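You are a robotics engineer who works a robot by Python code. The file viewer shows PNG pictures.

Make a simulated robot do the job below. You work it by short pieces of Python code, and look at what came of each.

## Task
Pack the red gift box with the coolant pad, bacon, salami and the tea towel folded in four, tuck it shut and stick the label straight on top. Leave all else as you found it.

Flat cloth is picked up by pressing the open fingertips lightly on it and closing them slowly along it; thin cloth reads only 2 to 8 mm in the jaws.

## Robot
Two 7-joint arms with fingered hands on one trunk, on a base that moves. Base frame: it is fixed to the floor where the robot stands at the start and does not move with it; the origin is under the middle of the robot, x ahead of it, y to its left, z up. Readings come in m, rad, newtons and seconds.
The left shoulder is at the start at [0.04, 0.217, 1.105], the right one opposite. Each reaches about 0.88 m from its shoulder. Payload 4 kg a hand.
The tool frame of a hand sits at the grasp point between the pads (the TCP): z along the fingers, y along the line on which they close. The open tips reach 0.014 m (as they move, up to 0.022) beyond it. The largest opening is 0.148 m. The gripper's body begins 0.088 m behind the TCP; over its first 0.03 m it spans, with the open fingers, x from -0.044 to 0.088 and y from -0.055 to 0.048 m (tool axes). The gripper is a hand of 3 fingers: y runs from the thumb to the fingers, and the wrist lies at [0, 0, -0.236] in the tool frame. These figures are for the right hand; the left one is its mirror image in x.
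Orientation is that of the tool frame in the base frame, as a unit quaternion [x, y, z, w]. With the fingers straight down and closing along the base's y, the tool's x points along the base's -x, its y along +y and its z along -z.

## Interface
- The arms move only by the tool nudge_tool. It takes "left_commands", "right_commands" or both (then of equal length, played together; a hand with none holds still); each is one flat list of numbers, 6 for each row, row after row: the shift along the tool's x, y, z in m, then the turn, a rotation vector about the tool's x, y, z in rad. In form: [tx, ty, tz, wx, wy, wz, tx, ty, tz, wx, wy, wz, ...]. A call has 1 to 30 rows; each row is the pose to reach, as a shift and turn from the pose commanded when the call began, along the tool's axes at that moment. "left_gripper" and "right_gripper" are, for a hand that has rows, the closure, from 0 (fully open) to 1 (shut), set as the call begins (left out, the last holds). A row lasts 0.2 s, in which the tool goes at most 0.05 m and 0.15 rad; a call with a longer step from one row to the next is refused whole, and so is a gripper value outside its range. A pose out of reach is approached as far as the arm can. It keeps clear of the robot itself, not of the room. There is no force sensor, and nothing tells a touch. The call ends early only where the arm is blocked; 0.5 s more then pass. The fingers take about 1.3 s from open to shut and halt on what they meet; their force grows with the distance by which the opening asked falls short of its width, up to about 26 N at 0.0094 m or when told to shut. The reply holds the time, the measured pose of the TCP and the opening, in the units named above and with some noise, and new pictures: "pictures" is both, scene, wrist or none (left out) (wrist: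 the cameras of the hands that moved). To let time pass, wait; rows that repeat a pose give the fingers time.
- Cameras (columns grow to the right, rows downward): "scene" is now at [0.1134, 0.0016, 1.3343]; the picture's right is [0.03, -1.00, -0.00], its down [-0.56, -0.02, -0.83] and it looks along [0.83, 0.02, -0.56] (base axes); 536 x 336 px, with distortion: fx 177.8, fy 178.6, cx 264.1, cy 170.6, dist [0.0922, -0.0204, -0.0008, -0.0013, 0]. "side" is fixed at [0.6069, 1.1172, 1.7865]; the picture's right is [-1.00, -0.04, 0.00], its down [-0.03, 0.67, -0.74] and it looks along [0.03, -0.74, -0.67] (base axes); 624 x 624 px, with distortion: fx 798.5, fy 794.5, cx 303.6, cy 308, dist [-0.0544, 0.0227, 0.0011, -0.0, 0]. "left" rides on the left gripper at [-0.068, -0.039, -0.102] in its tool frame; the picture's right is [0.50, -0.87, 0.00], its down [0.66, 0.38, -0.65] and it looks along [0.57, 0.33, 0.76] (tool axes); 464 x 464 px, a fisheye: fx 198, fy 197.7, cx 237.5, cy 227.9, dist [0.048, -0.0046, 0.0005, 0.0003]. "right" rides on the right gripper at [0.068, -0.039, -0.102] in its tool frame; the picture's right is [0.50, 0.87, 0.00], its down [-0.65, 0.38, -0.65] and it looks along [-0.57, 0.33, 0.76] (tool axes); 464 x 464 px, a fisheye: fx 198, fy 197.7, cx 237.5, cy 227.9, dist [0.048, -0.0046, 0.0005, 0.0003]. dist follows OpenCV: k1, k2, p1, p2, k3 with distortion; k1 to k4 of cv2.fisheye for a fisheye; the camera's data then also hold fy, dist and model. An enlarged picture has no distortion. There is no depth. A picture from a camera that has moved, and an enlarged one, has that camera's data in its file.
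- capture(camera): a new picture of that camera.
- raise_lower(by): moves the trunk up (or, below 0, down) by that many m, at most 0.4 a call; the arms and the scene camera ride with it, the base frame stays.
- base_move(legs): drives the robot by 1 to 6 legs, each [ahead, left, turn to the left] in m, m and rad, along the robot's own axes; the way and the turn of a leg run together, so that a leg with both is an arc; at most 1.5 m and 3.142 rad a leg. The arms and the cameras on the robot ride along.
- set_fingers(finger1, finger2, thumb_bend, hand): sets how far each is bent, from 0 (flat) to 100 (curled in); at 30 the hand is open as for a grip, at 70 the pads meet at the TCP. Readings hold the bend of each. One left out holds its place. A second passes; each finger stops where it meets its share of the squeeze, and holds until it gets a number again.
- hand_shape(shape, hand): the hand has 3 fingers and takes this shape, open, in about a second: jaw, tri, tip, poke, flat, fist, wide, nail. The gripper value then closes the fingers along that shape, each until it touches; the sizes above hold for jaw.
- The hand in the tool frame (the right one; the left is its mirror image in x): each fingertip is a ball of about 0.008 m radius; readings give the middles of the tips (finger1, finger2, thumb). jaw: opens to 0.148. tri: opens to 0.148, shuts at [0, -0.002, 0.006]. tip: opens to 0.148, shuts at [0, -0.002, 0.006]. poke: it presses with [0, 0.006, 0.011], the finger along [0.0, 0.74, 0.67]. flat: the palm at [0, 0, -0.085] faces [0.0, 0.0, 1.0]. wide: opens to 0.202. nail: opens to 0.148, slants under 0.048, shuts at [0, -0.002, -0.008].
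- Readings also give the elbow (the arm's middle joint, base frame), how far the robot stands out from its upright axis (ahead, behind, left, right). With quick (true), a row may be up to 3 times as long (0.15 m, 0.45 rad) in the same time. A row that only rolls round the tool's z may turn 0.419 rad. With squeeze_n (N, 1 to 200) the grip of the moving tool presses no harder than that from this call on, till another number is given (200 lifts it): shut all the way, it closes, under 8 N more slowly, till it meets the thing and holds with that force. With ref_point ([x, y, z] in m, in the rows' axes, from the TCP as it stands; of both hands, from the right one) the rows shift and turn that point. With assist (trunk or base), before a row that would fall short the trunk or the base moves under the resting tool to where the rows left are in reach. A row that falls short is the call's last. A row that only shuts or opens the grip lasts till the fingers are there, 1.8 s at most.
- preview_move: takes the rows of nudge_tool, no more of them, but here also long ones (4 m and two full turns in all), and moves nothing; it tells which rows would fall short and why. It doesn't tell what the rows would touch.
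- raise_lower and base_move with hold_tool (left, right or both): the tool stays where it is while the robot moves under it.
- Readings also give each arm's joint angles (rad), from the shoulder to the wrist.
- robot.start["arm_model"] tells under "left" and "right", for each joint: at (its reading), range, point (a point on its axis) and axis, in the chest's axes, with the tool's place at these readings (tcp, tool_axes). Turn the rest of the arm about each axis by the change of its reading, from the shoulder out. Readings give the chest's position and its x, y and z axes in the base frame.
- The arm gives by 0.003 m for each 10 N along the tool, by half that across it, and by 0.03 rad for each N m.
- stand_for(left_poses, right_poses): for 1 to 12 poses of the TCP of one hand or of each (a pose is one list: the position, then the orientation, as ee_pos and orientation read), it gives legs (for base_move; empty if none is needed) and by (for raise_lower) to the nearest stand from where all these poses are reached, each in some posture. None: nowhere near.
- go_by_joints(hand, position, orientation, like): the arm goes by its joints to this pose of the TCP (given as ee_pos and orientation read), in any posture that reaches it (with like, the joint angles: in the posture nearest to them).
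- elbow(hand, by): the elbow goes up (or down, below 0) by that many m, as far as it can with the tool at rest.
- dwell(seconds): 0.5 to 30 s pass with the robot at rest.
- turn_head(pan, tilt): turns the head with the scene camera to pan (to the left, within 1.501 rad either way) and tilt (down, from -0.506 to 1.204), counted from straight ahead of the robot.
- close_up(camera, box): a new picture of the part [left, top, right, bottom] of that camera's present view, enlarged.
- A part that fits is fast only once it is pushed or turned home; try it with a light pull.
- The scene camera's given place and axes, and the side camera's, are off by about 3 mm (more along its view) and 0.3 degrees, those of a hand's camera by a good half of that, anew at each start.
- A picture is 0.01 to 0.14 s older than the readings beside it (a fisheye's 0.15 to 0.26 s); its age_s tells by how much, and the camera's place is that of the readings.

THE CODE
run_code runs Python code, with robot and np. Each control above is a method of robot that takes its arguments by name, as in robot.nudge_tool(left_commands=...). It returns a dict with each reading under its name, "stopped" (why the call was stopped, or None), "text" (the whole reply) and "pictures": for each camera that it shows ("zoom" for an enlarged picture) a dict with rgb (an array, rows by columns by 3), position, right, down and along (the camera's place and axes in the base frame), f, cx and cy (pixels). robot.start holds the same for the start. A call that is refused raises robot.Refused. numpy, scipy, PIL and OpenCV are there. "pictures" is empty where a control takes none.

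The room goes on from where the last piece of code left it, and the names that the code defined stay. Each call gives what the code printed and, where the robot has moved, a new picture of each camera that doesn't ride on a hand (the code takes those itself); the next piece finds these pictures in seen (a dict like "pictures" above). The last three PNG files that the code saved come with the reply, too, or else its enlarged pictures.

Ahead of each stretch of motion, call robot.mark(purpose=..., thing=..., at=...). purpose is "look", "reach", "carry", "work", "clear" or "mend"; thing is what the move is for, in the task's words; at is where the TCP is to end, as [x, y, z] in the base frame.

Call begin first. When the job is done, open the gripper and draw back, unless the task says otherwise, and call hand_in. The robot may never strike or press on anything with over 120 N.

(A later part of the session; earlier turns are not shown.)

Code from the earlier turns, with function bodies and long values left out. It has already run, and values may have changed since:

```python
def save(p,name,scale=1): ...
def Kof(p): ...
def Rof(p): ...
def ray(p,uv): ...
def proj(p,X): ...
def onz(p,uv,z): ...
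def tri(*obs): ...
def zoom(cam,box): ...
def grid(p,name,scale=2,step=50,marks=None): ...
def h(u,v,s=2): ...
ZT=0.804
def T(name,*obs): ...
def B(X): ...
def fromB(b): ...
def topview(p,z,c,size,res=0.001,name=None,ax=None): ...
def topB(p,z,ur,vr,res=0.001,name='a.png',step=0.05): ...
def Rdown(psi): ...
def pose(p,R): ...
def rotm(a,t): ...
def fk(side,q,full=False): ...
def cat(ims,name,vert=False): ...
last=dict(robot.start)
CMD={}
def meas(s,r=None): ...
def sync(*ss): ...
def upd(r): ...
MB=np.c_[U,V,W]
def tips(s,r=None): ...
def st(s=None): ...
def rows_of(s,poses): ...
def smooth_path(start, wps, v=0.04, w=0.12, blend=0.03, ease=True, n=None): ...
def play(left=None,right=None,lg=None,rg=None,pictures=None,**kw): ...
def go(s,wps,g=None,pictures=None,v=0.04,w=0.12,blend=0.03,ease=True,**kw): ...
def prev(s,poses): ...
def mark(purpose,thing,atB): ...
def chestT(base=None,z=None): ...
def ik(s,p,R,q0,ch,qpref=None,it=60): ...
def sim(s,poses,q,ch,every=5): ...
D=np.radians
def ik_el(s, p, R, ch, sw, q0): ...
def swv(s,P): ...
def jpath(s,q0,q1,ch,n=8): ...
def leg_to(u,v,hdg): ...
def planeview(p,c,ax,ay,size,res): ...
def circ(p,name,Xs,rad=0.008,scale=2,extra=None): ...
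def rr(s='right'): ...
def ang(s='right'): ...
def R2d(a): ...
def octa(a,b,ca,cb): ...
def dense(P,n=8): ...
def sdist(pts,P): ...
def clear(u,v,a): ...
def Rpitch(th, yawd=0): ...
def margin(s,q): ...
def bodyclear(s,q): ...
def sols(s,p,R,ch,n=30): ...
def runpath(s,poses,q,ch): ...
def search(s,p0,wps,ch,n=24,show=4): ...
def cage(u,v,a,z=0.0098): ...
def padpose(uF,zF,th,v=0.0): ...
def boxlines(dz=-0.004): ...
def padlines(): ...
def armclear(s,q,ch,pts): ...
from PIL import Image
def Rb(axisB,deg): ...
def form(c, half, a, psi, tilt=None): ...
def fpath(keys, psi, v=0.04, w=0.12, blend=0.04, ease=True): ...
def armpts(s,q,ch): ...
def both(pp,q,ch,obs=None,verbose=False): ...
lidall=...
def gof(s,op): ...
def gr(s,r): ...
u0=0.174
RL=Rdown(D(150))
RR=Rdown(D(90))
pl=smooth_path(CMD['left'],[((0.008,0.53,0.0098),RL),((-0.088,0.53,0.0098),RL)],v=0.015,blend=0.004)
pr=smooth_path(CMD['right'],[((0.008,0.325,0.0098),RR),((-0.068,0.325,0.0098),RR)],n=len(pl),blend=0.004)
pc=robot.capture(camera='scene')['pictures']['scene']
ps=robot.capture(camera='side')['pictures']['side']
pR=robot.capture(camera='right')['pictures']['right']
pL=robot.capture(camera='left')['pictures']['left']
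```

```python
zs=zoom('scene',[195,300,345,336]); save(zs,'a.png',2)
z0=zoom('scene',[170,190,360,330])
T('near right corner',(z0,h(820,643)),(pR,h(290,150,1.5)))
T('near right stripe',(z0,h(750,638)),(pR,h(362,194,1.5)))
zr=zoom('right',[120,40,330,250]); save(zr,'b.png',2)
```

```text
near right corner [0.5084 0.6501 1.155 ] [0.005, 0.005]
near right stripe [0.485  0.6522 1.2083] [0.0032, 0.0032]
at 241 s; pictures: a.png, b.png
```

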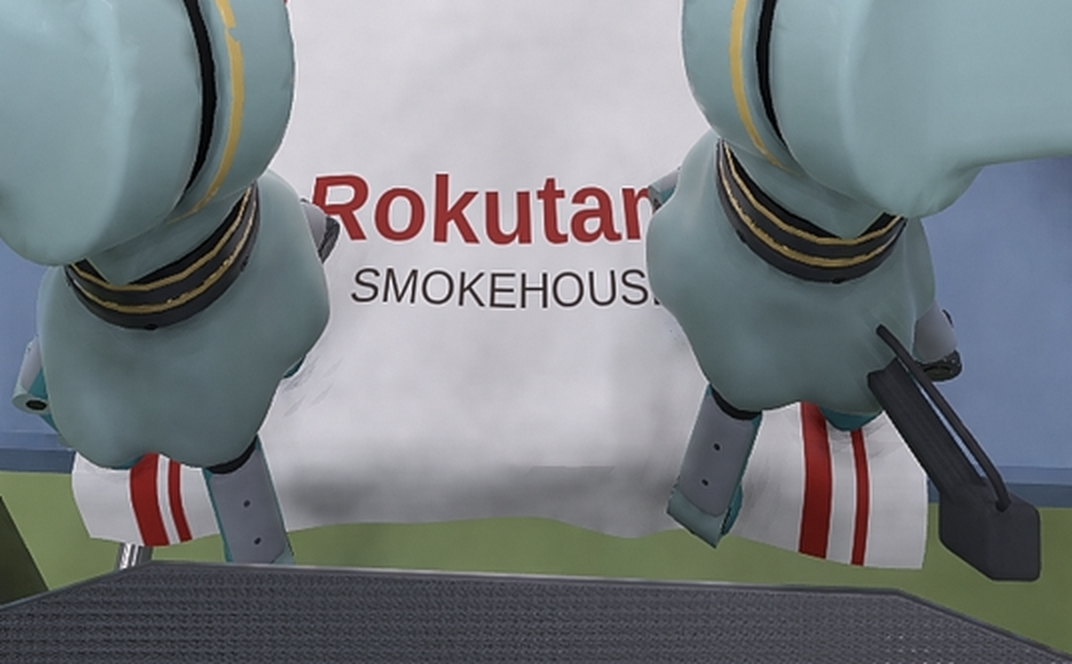

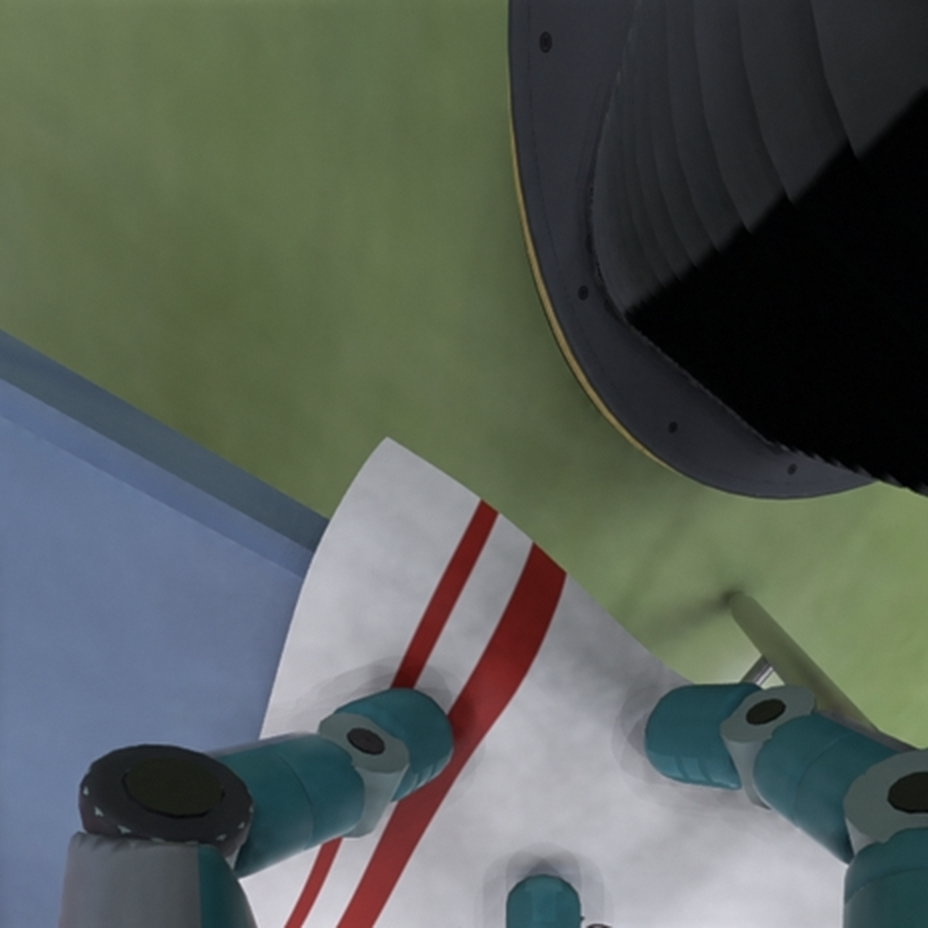

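```python
for z in (0,-0.01,-0.02,-0.03,-0.04):
    print(z,'right cam',B(onz(zr,h(388,437),ZT+z)).round(4),'scene R',B(onz(zs,h(922,568),ZT+z)).round(4),'scene L',B(onz(zs,h(90,539),ZT+z)).round(4))
print('edge',B(onz(zr,h(150,495),ZT-0.003)).round(4),B(onz(zr,h(150,463),ZT-0.006)).round(4),B(onz(zr,h(150,420),ZT-0.035)).round(4))
save(zoom('side',[310,470,430,590]),'a.png',1.5)
```

```text
0 right cam [-0.1167  0.2733  0.    ] scene R [-0.116   0.2748  0.    ] scene L [-0.1155  0.5715  0.    ]
-0.01 right cam [-0.115   0.2718 -0.01  ] scene R [-0.113   0.2723 -0.01  ] scene L [-0.1125  0.574  -0.01  ]
-0.02 right cam [-0.1133  0.2703 -0.02  ] scene R [-0.11    0.2698 -0.02  ] scene L [-0.1095  0.5766 -0.02  ]
-0.03 right cam [-0.1116  0.2688 -0.03  ] scene R [-0.107   0.2673 -0.03  ] scene L [-0.1064  0.5791 -0.03  ]
-0.04 right cam [-0.1099  0.2673 -0.04  ] scene R [-0.1039  0.2648 -0.04  ] scene L [-0.1034  0.5816 -0.04  ]
edge [-0.0875  0.2393 -0.003 ] [-0.0914  0.2375 -0.006 ] [-0.0886  0.2238 -0.035 ]
at 241 s; pictures: a.png
```

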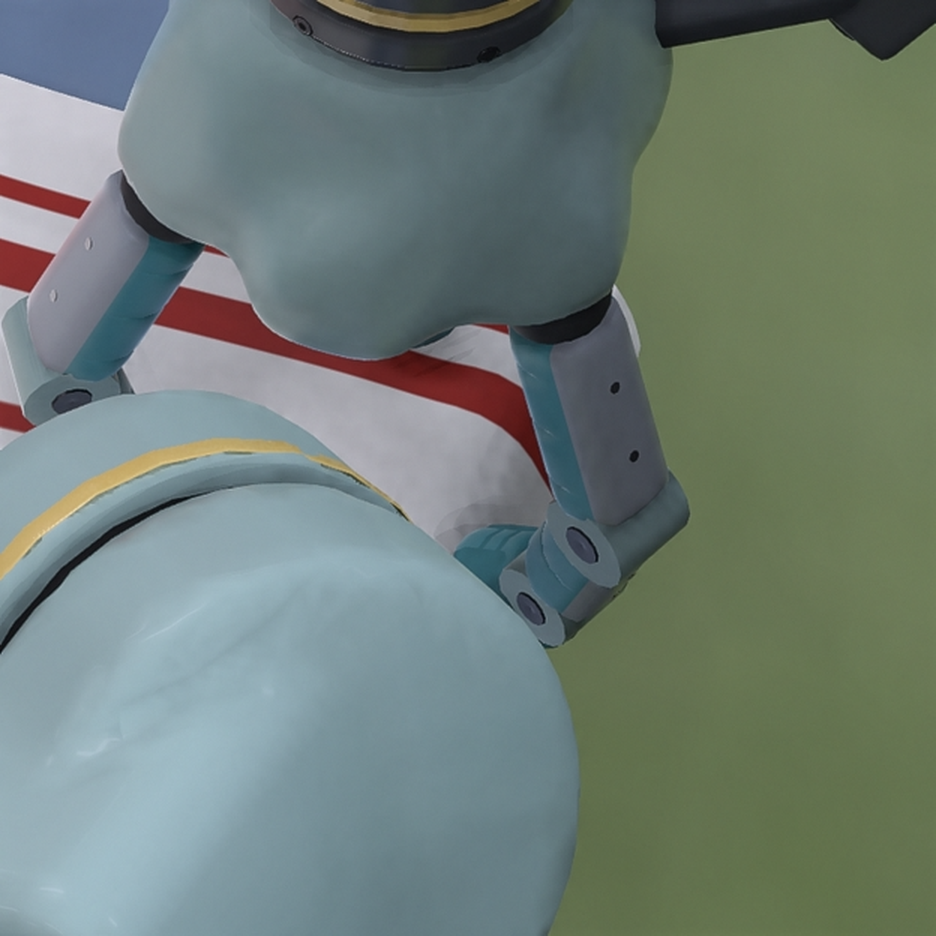

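```python
def gpose(s,pt,r,psi,outdeg,tilt=2.5):
    # pt: B point midway between the two gathering tips' centres; outdeg: direction (deg) of the third tip
    o=np.array([np.cos(D(outdeg)),np.sin(D(outdeg)),0]); ax=np.cross(o,[0,0,1])
    Tm=rotm(ax,D(tilt)); off=Tm@(-r/2*o+[0,0,-0.006])
    return np.array(pt)-off, MB@Tm@MB.T@Rdown(D(psi))
GP={'left':((0.084,0.539,0.0048),150,90),'right':((0.096,0.286,0.0048),90,270)}
def gp(s,r,dz=0):
    pt,psi,o=GP[s]; return gpose(s,np.array(pt)+[0,0,dz],r,psi,o)
r0=0.064
print(gp('left',r0)[0],gp('right',r0)[0])
mark('reach','tea towel',gp('right',r0)[0])
pl=smooth_path(CMD['left'],[((-0.085,0.53,0.04),RL),gp('left',r0,0.03),gp('left',r0)],v=0.03,blend=0.02)
pr=smooth_path(CMD['right'],[((-0.065,0.325,0.04),RR),gp('right',r0,0.03),gp('right',r0)],n=len(pl),blend=0.02)
q=both({'left':pl,'right':pr},{s:np.array(last[s+'_joint angles']) for s in('left','right')},chestT(),lidall)
play(left=pl[:2],right=pr[:2])
r=play(left=pl[2:],right=pr[2:],lg=gr('left',r0),rg=gr('right',r0),squeeze_n=3)
st()
pR=robot.capture(camera='right')['pictures']['right']; pL=robot.capture(camera='left')['pictures']['left']
cat([Image.fromarray(pL['rgb']).resize((696,696)),Image.fromarray(pR['rgb']).resize((696,696))],'a.png')
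save(zoom('scene',[170,190,360,330]),'b.png',2)
```

```text
[0.084  0.5707 0.0122] [0.096  0.2543 0.0122]
   left margin 0.18 jump 0.11 err 0.000 body 0.032 obs 0.361 [ 1.47  0.54 -1.87  2.34  1.76 -1.66 -1.32] [ 1.45  0.55 -1.75  1.71  1.92 -1.66 -1.97]
   right margin 0.26 jump 0.10 err 0.000 body 0.053 obs 0.117 [ 1.25  0.53 -1.58  2.25  1.89 -1.96  0.79] [ 1.23  0.56 -1.4   1.67  1.91 -1.98  0.16]
   arm-arm 0.206
left tcpB [0.0826 0.5697 0.0138] err [-0.0014 -0.001   0.0016] rot [ 0.0023  0.0015 -0.0001] w 0.1104 jaw [40.0, 40.0, 41.0] q [1.449, 0.559, -1.74, 1.744, 1.911, -1.674, -1.943] elb [-0.0444  0.8041  0.3138]
   tips [[0.0826, 0.6337, 0.0106], [0.0274, 0.5378, 0.0072], [0.1371, 0.5379, 0.0064]]
right tcpB [0.0953 0.256  0.0129] err [-0.0007  0.0017  0.0007] rot [-0.0034 -0.0011  0.0022] w 0.1094 wide [40.0, 40.0, 41.0] q [1.223, 0.564, -1.391, 1.691, 1.913, -1.991, 0.182] elb [-0.0614  0.0306  0.2519]
   tips [[0.0416, 0.2891, 0.0053], [0.1497, 0.2879, 0.0051], [0.0954, 0.1912, 0.01]]
t 244.8 base [-0.4096  0.4164] 0.1 chest z 1.1613 stopped None
at 245 s; pictures: scene, side, a.png, b.png
```

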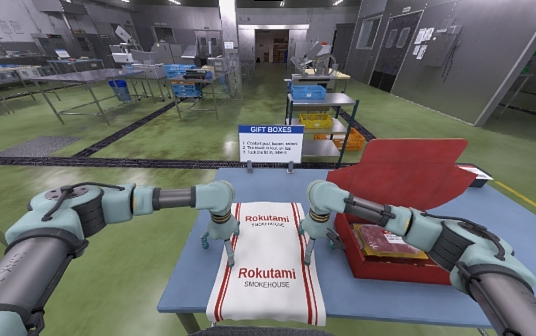

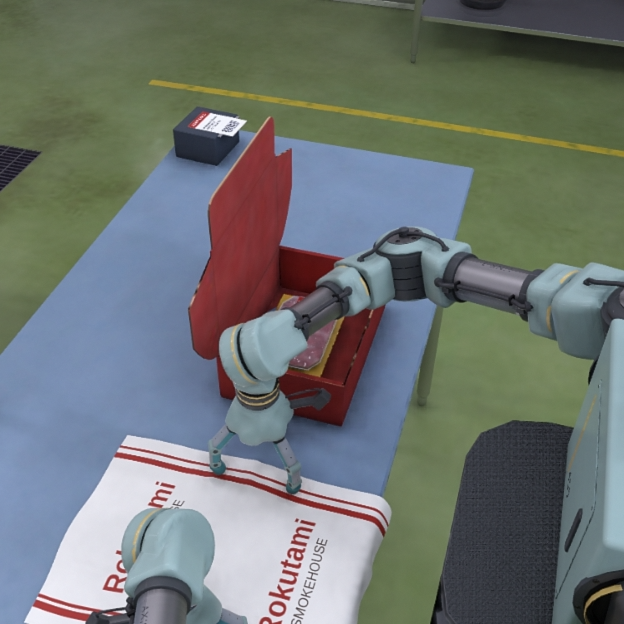

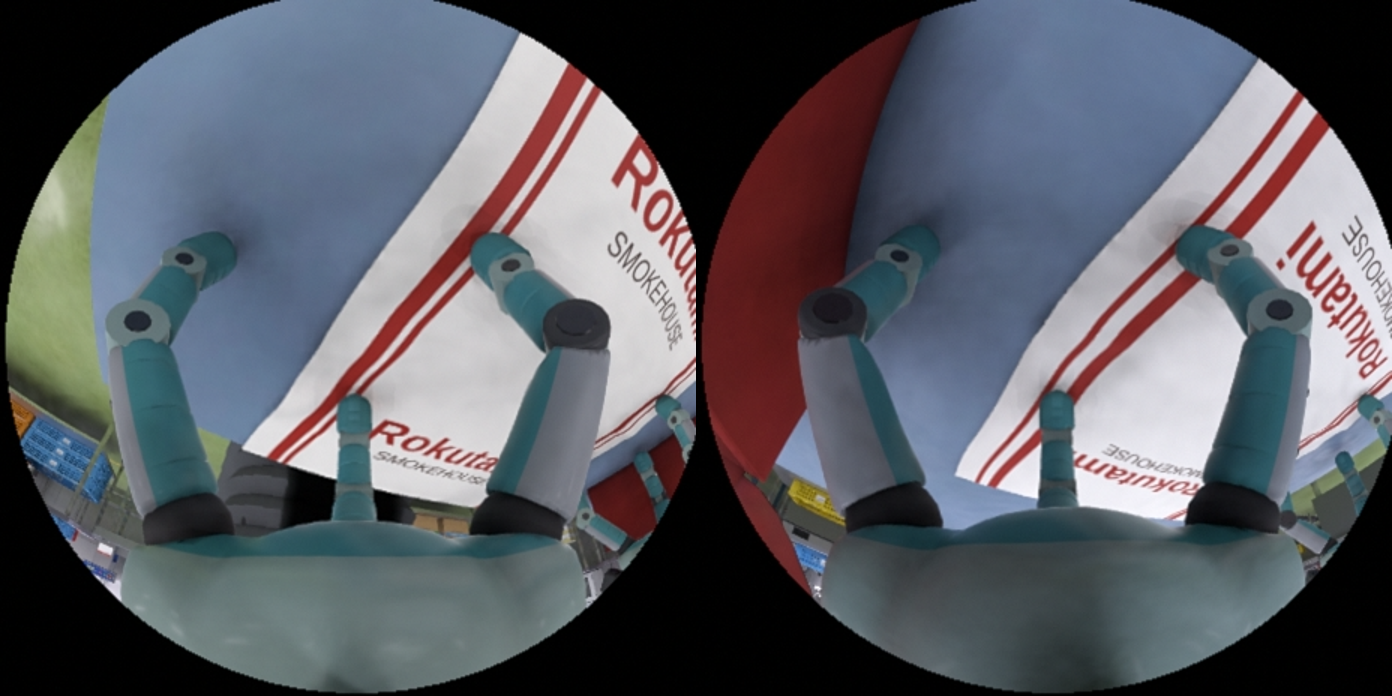

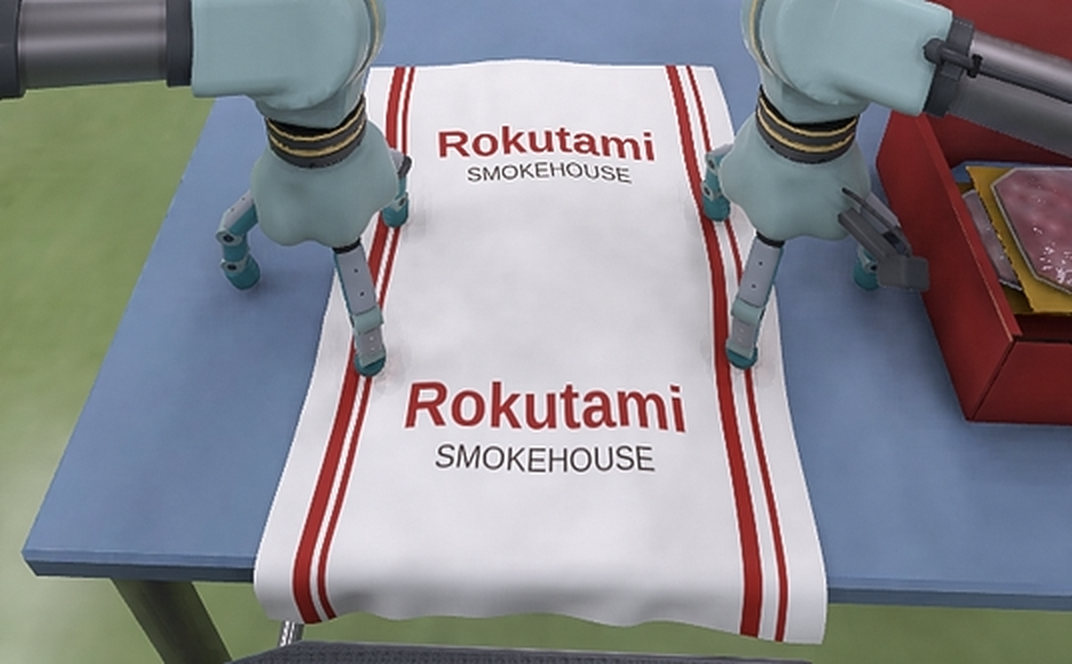

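```python
GP['left']=((0.085,0.539,0.0041),150,90)
def step(rr_,n=2,sides=('left','right'),dz=0,**kw):
    a={}
    for s in sides:
        a[s]=smooth_path(CMD[s],[gp(s,rr_,dz)],n=n); a[s[0]+'g']=gr(s,rr_) if rr_>0.0085 else 1.0
    r=play(**a,**kw)
    print('r',rr_,'t',last['t'])
    for s in sides: print('  ',s,last[s+'_width'],last[s+'_bend'],B(last[s+'_ee_pos']).round(4),tips(s).round(4).tolist())
def look2():
    a=zoom('left',[110,80,360,330]); b=zoom('right',[110,80,360,330])
    cat([Image.fromarray(a['rgb']).resize((696,696),Image.LANCZOS),Image.fromarray(b['rgb']).resize((696,696),Image.LANCZOS)],'a.png')
    save(zoom('scene',[170,190,360,330]),'b.png',2)
mark('reach','tea towel',gp('right',0.01)[0])
step(0.054,n=3)
look2()
```

```text
r 0.054 t 245.9
   left 0.0925 [47.0, 46.0, 44.0] [0.0842 0.5651 0.0134] [[0.0837, 0.6179, 0.0101], [0.0382, 0.5388, 0.0057], [0.1319, 0.5381, 0.0059]]
   right 0.0951 [45.0, 45.0, 44.0] [0.0966 0.2613 0.012 ] [[0.0485, 0.2881, 0.0064], [0.1438, 0.2879, 0.0048], [0.0964, 0.2059, 0.0084]]
at 247 s; pictures: scene, side, a.png, b.png
```

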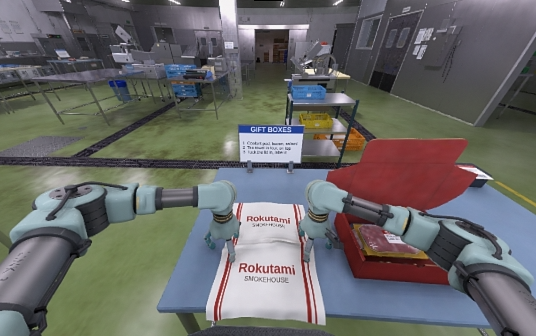

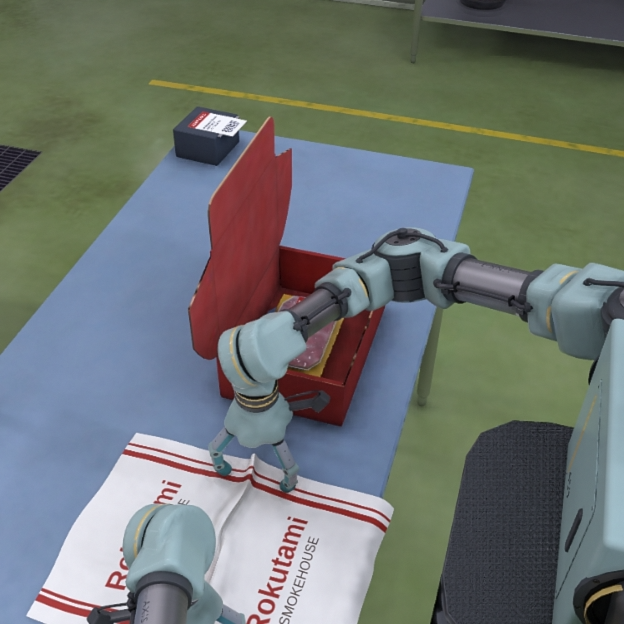

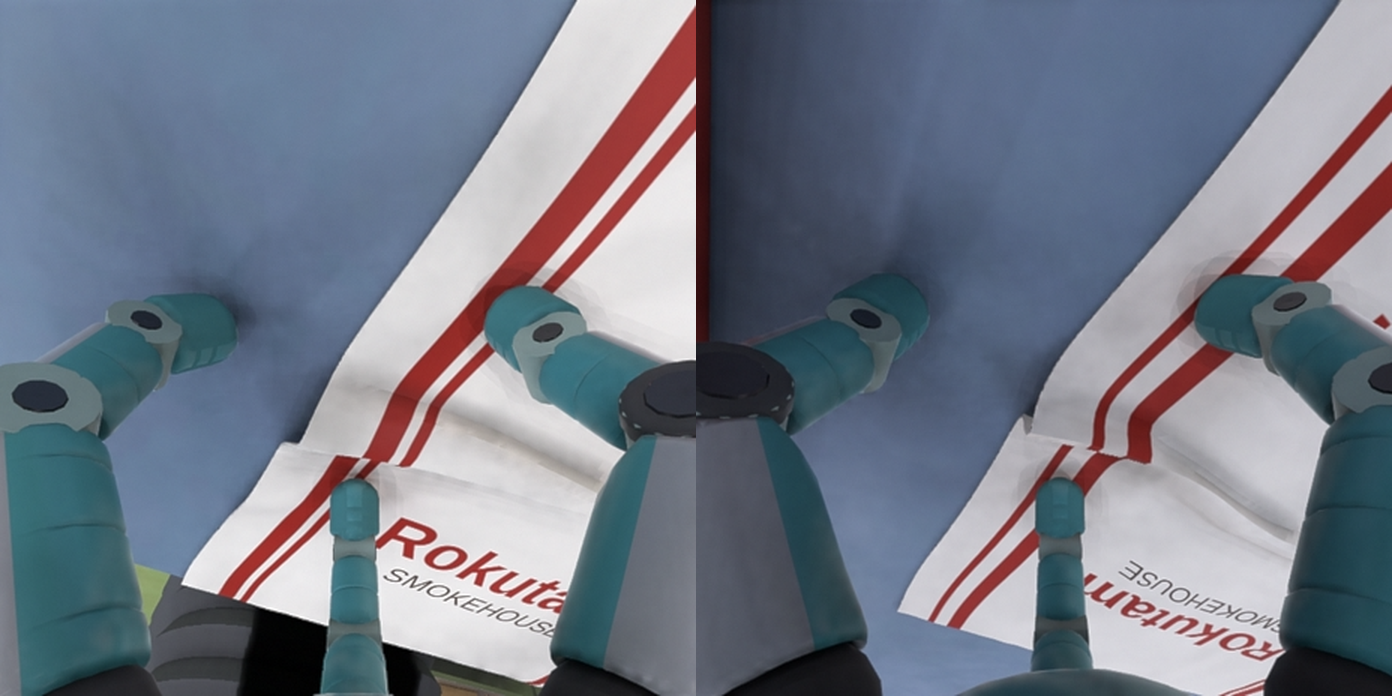

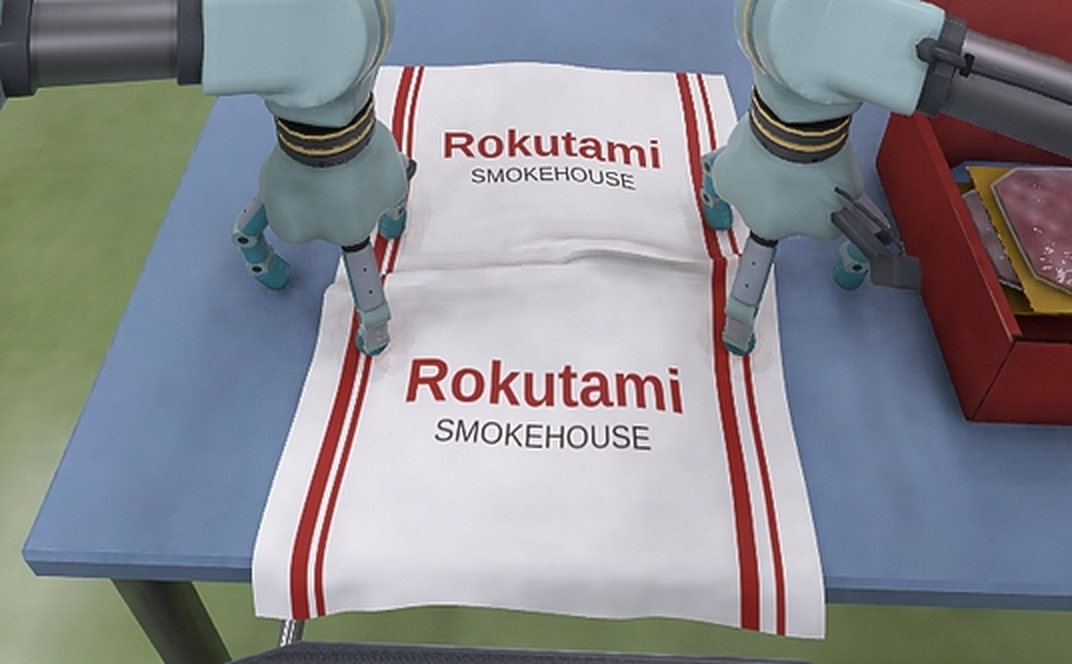

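```python
step(0.044,n=3); step(0.034,n=3)
look2()
save(zoom('side',[190,420,330,530]),'c.png',1.5)
```

```text
r 0.044 t 247.7
   left 0.0626 [54.0, 54.0, 52.0] [0.0845 0.5612 0.0114] [[0.0848, 0.5974, 0.0061], [0.0518, 0.5421, 0.0053], [0.1199, 0.5418, 0.005]]
   right 0.0711 [50.0, 51.0, 51.0] [0.0961 0.2651 0.0122] [[0.0568, 0.2883, 0.0064], [0.1325, 0.2865, 0.0054], [0.0957, 0.222, 0.0087]]
r 0.034 t 249.1
   left 0.0498 [60.0, 59.0, 56.0] [0.0844 0.5554 0.012 ] [[0.0845, 0.5828, 0.0084], [0.059, 0.5415, 0.0059], [0.1136, 0.5387, 0.0061]]
   right 0.0513 [57.0, 56.0, 56.0] [0.0958 0.2706 0.0117] [[0.0681, 0.2866, 0.0057], [0.1248, 0.2874, 0.0061], [0.0958, 0.2378, 0.0073]]
at 250 s; pictures: scene, side, a.png, b.png, c.png
```

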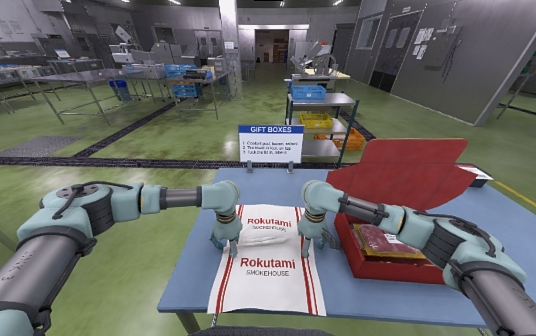

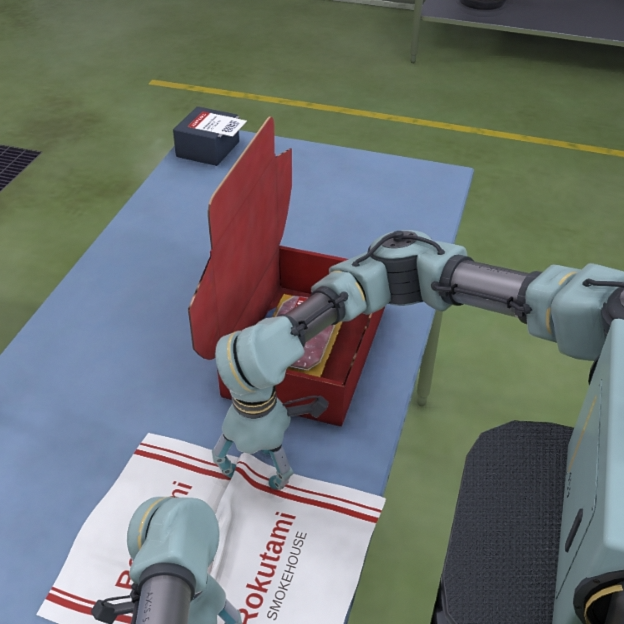

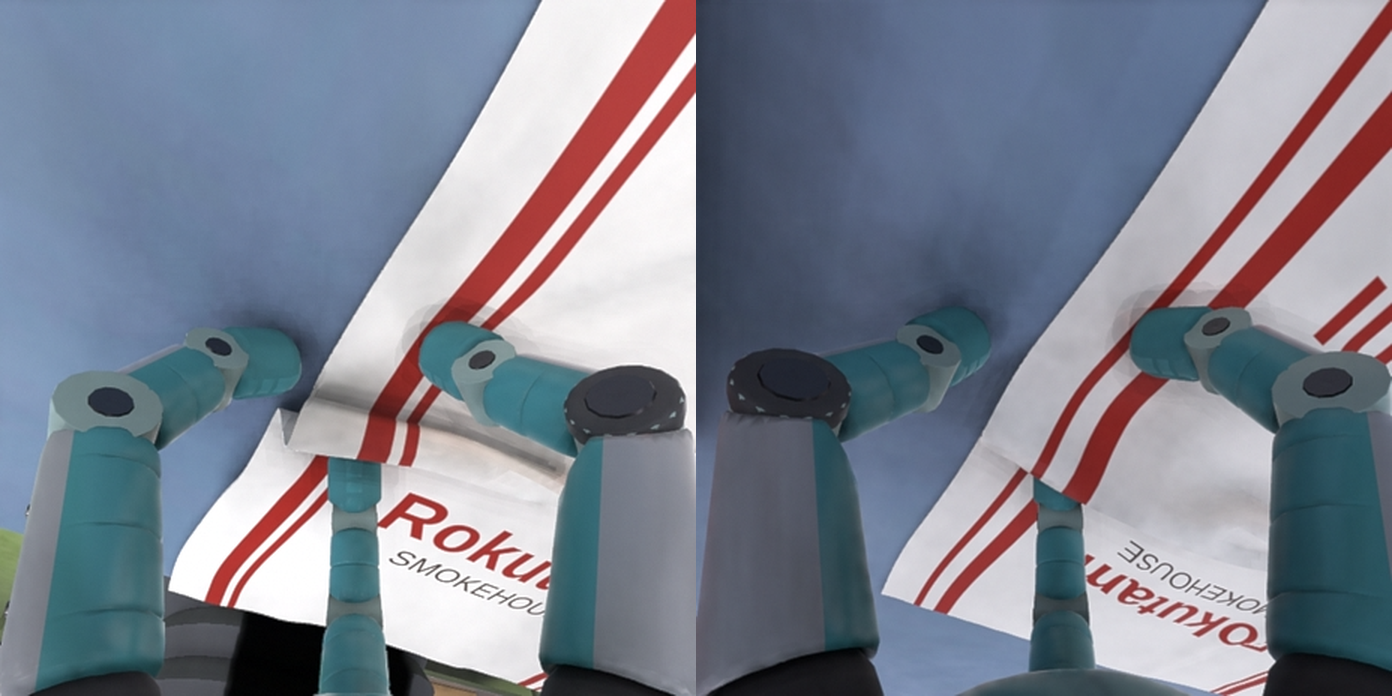

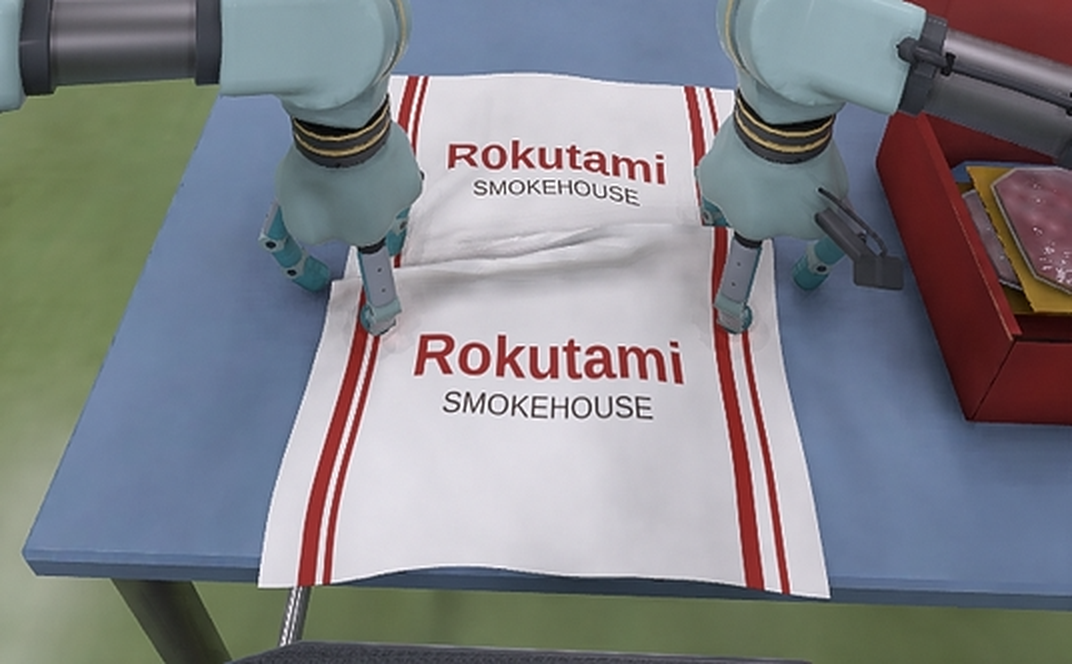

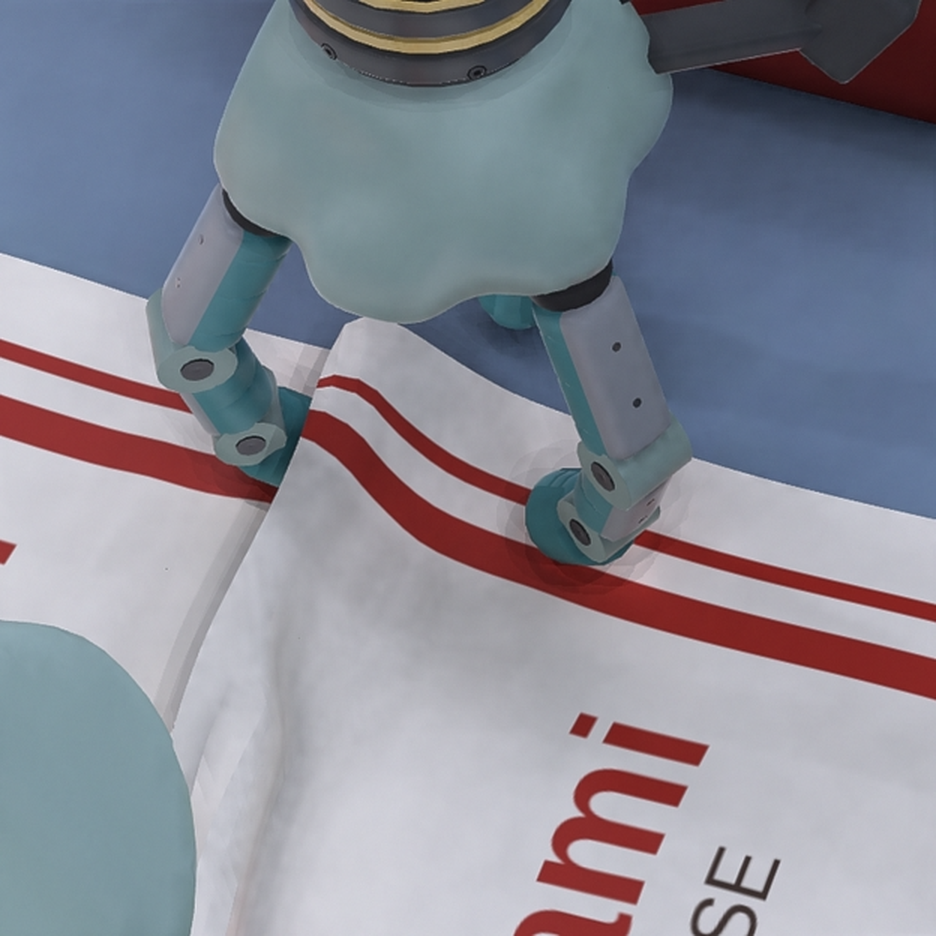

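```python
step(0.025,n=3); step(0.016,n=3)
look2()
save(zoom('side',[190,420,330,530]),'c.png',1.5)
```

```text
r 0.025 t 251.2
   left 0.0389 [63.0, 63.0, 59.0] [0.0854 0.5518 0.0114] [[0.0849, 0.574, 0.0081], [0.0664, 0.5408, 0.0066], [0.1096, 0.5389, 0.0056]]
   right 0.0343 [63.0, 63.0, 61.0] [0.095  0.2739 0.0111] [[0.0749, 0.2847, 0.0061], [0.1154, 0.2839, 0.0059], [0.0957, 0.2519, 0.0073]]
r 0.016 t 252.8
   left 0.0294 [65.0, 65.0, 61.0] [0.0848 0.5466 0.0102] [[0.0853, 0.5653, 0.006], [0.0688, 0.5374, 0.006], [0.1041, 0.5356, 0.0051]]
   right 0.019 [68.0, 68.0, 65.0] [0.0961 0.2785 0.0101] [[0.0853, 0.2863, 0.0057], [0.1073, 0.2852, 0.006], [0.0964, 0.263, 0.0059]]
at 253 s; pictures: scene, side, a.png, b.png, c.png
```

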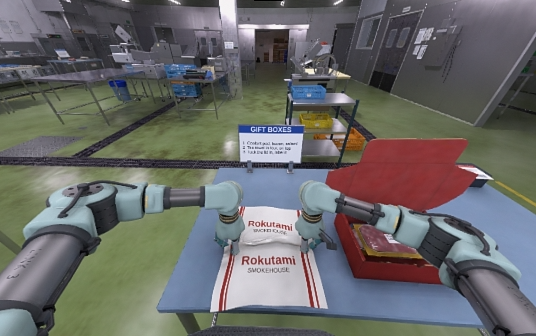

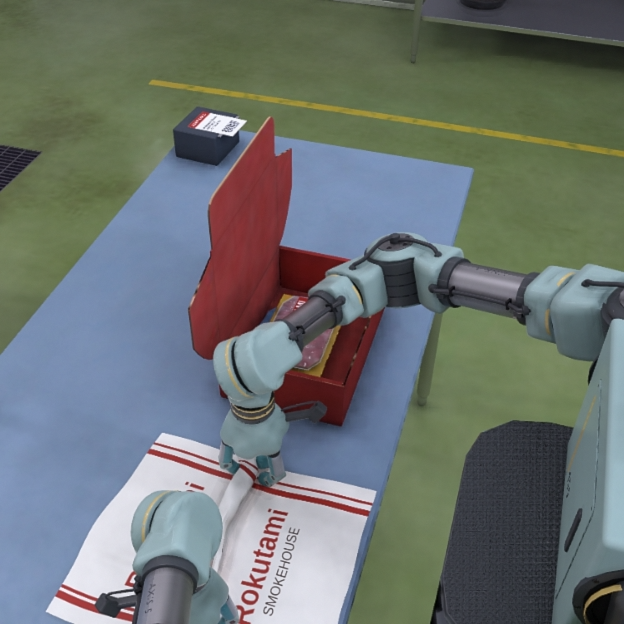

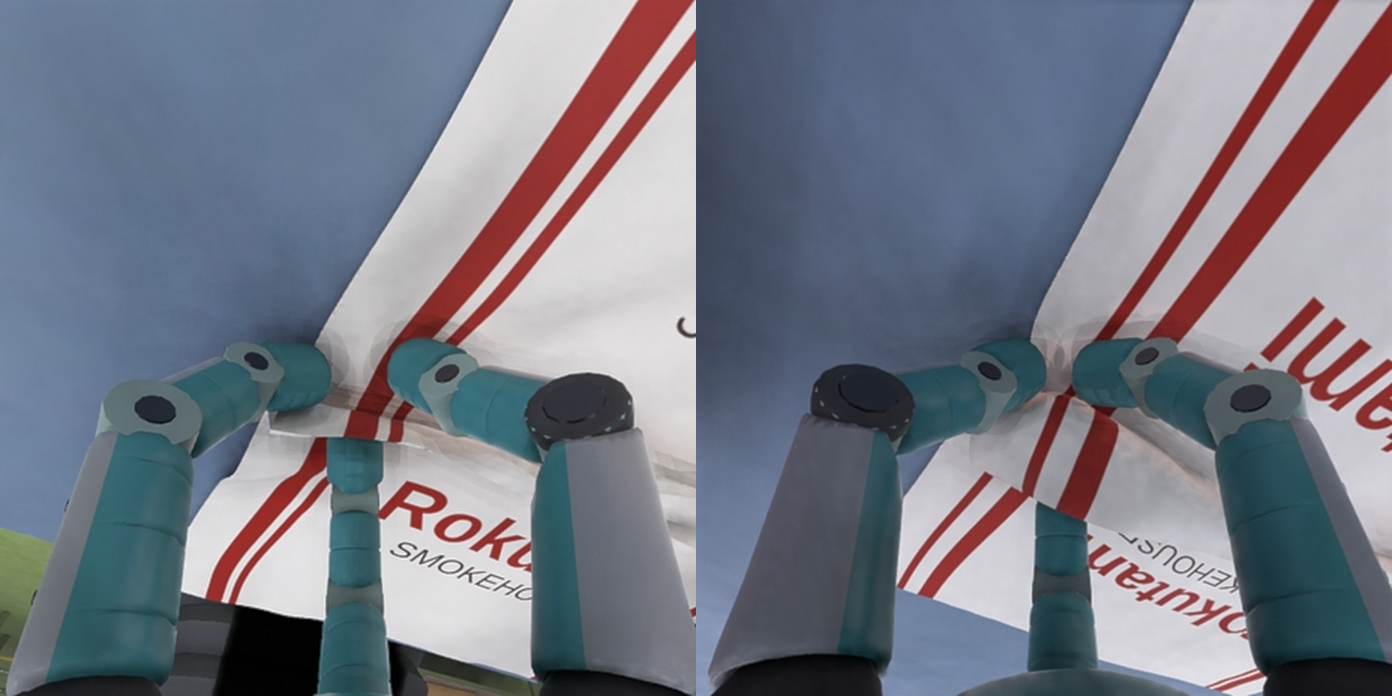

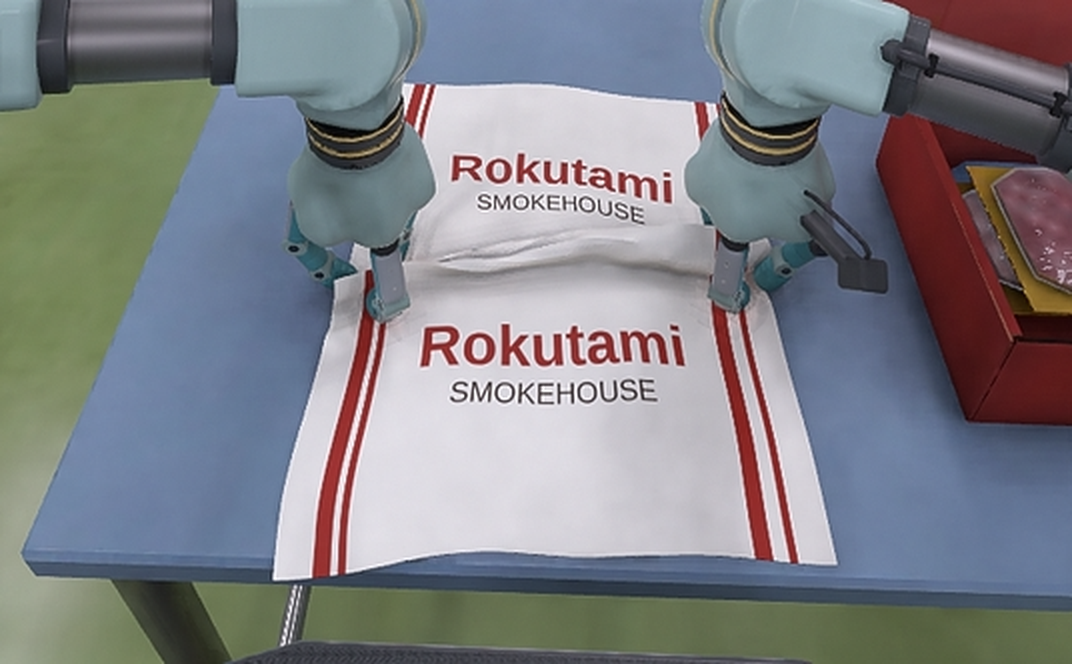

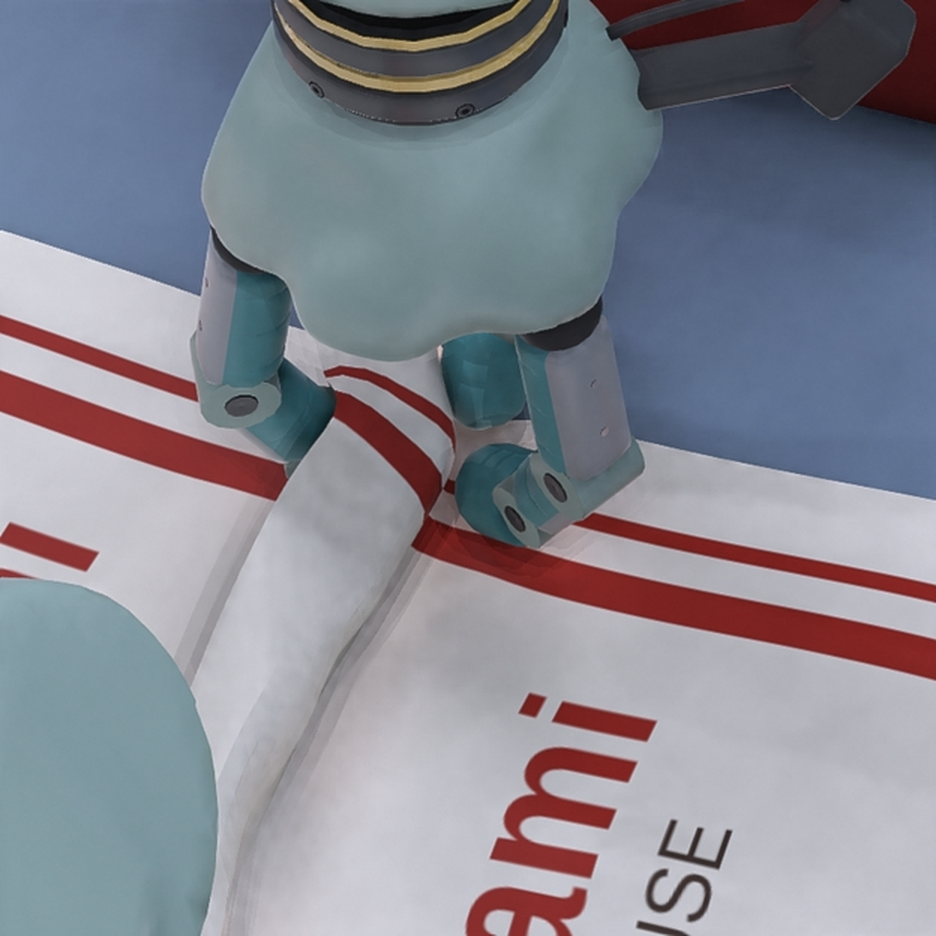

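```python
step(0.008,n=5,squeeze_n=7)
look2()
save(zoom('side',[190,420,330,530]),'c.png',1.5)
```

```text
r 0.008 t 254.5
   left 0.0173 [71.0, 71.0, 65.0] [0.0854 0.5426 0.011 ] [[0.0862, 0.5509, 0.0086], [0.0775, 0.5377, 0.0072], [0.0958, 0.5366, 0.0078]]
   right 0.013 [71.0, 70.0, 67.0] [0.0965 0.2836 0.0099] [[0.0896, 0.2874, 0.0063], [0.1059, 0.2877, 0.0055], [0.0967, 0.2725, 0.0066]]
at 254 s; pictures: scene, side, a.png, b.png, c.png
```

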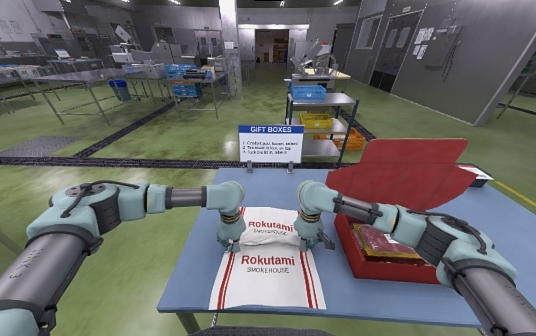

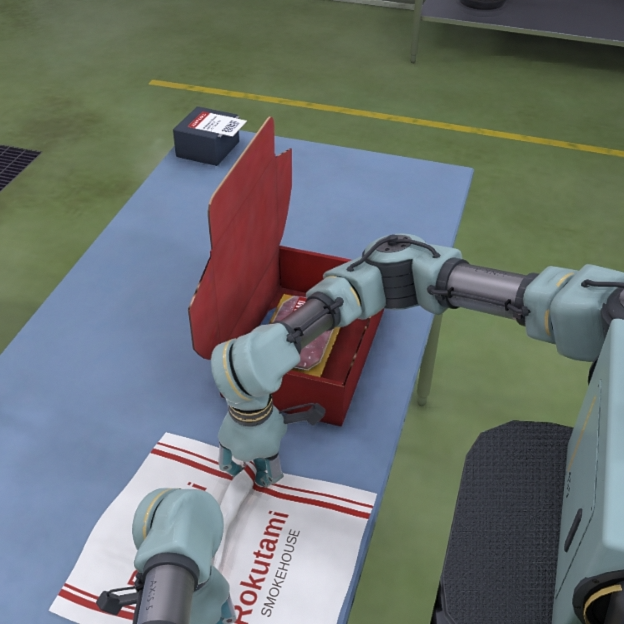

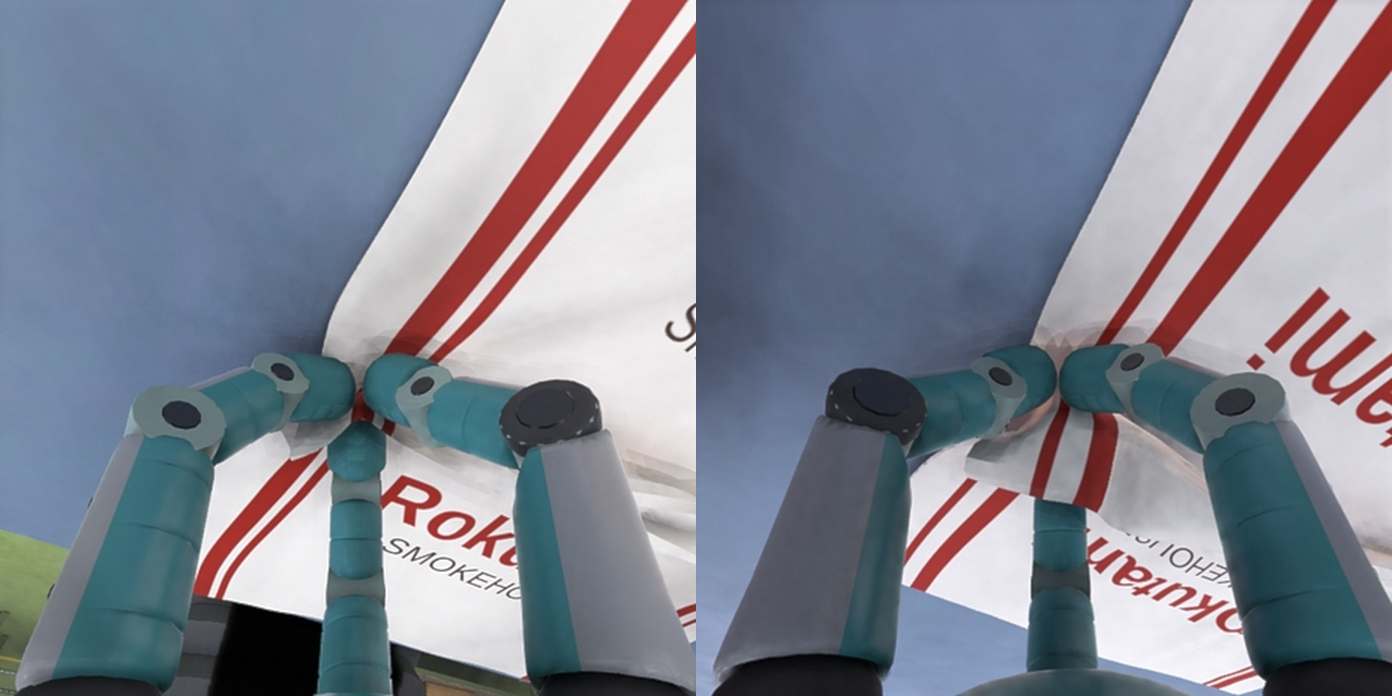

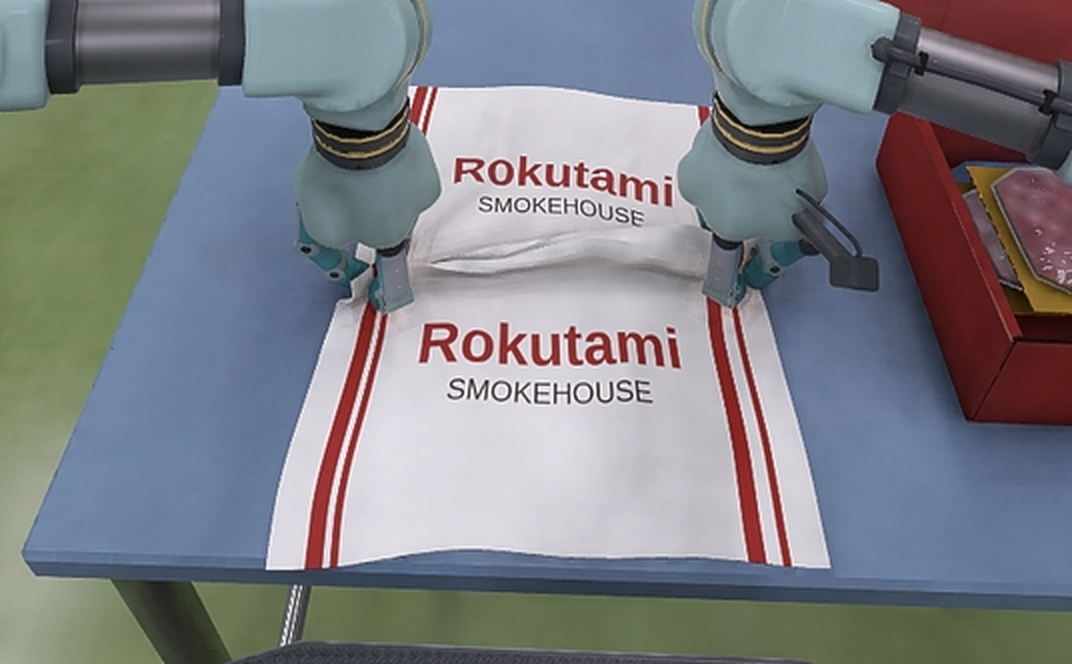

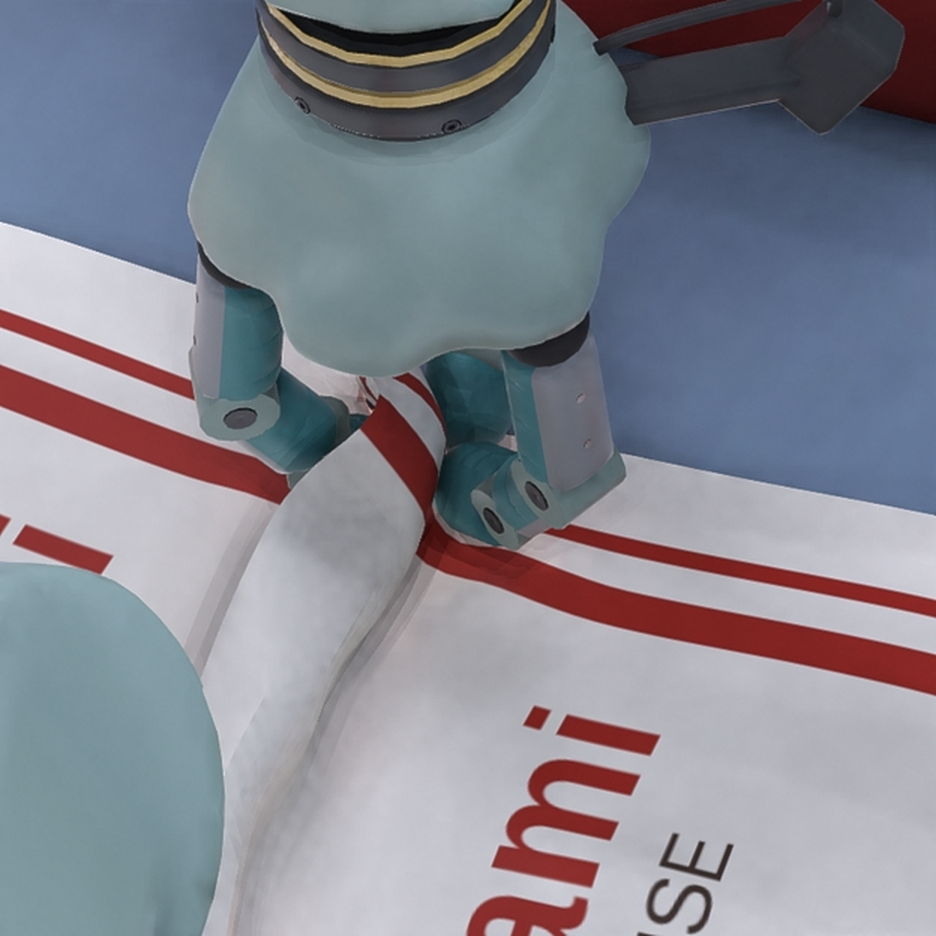

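```python
mark('work','tea towel',(0.096,0.286,0.042))
pl=smooth_path(CMD['left'],[((0.086,0.539,0.042),Rdown(D(150)))],v=0.008)
pr=smooth_path(CMD['right'],[((0.096,0.286,0.042),Rdown(D(90)))],n=len(pl))
r=play(left=pl,right=pr)
st()
look2()
save(zoom('side',[120,420,330,624]),'c.png',1.5)
```

```text
left tcpB [0.0855 0.5393 0.0426] err [-0.0005  0.0003  0.0006] rot [-0.0011 -0.0026 -0.0019] w 0.0172 jaw [71.0, 71.0, 65.0] q [1.499, 0.511, -1.716, 1.742, 1.983, -1.686, -1.906] elb [-0.0375  0.7877  0.3345]
   tips [[0.0871, 0.5467, 0.0407], [0.0787, 0.5336, 0.0396], [0.096, 0.5332, 0.0397]]
right tcpB [0.0958 0.2881 0.0421] err [-0.0002  0.0021  0.0001] rot [-0.002   0.0003 -0.0001] w 0.0129 wide [71.0, 70.0, 67.0] q [1.29, 0.52, -1.4, 1.7, 1.988, -1.993, 0.237] elb [-0.0488  0.0449  0.2694]
   tips [[0.0882, 0.2906, 0.0391], [0.1052, 0.2924, 0.0378], [0.096, 0.2771, 0.0384]]
t 256.2 base [-0.4096  0.4164] 0.1 chest z 1.1624 stopped None
at 256 s; pictures: scene, side, a.png, b.png, c.png
```

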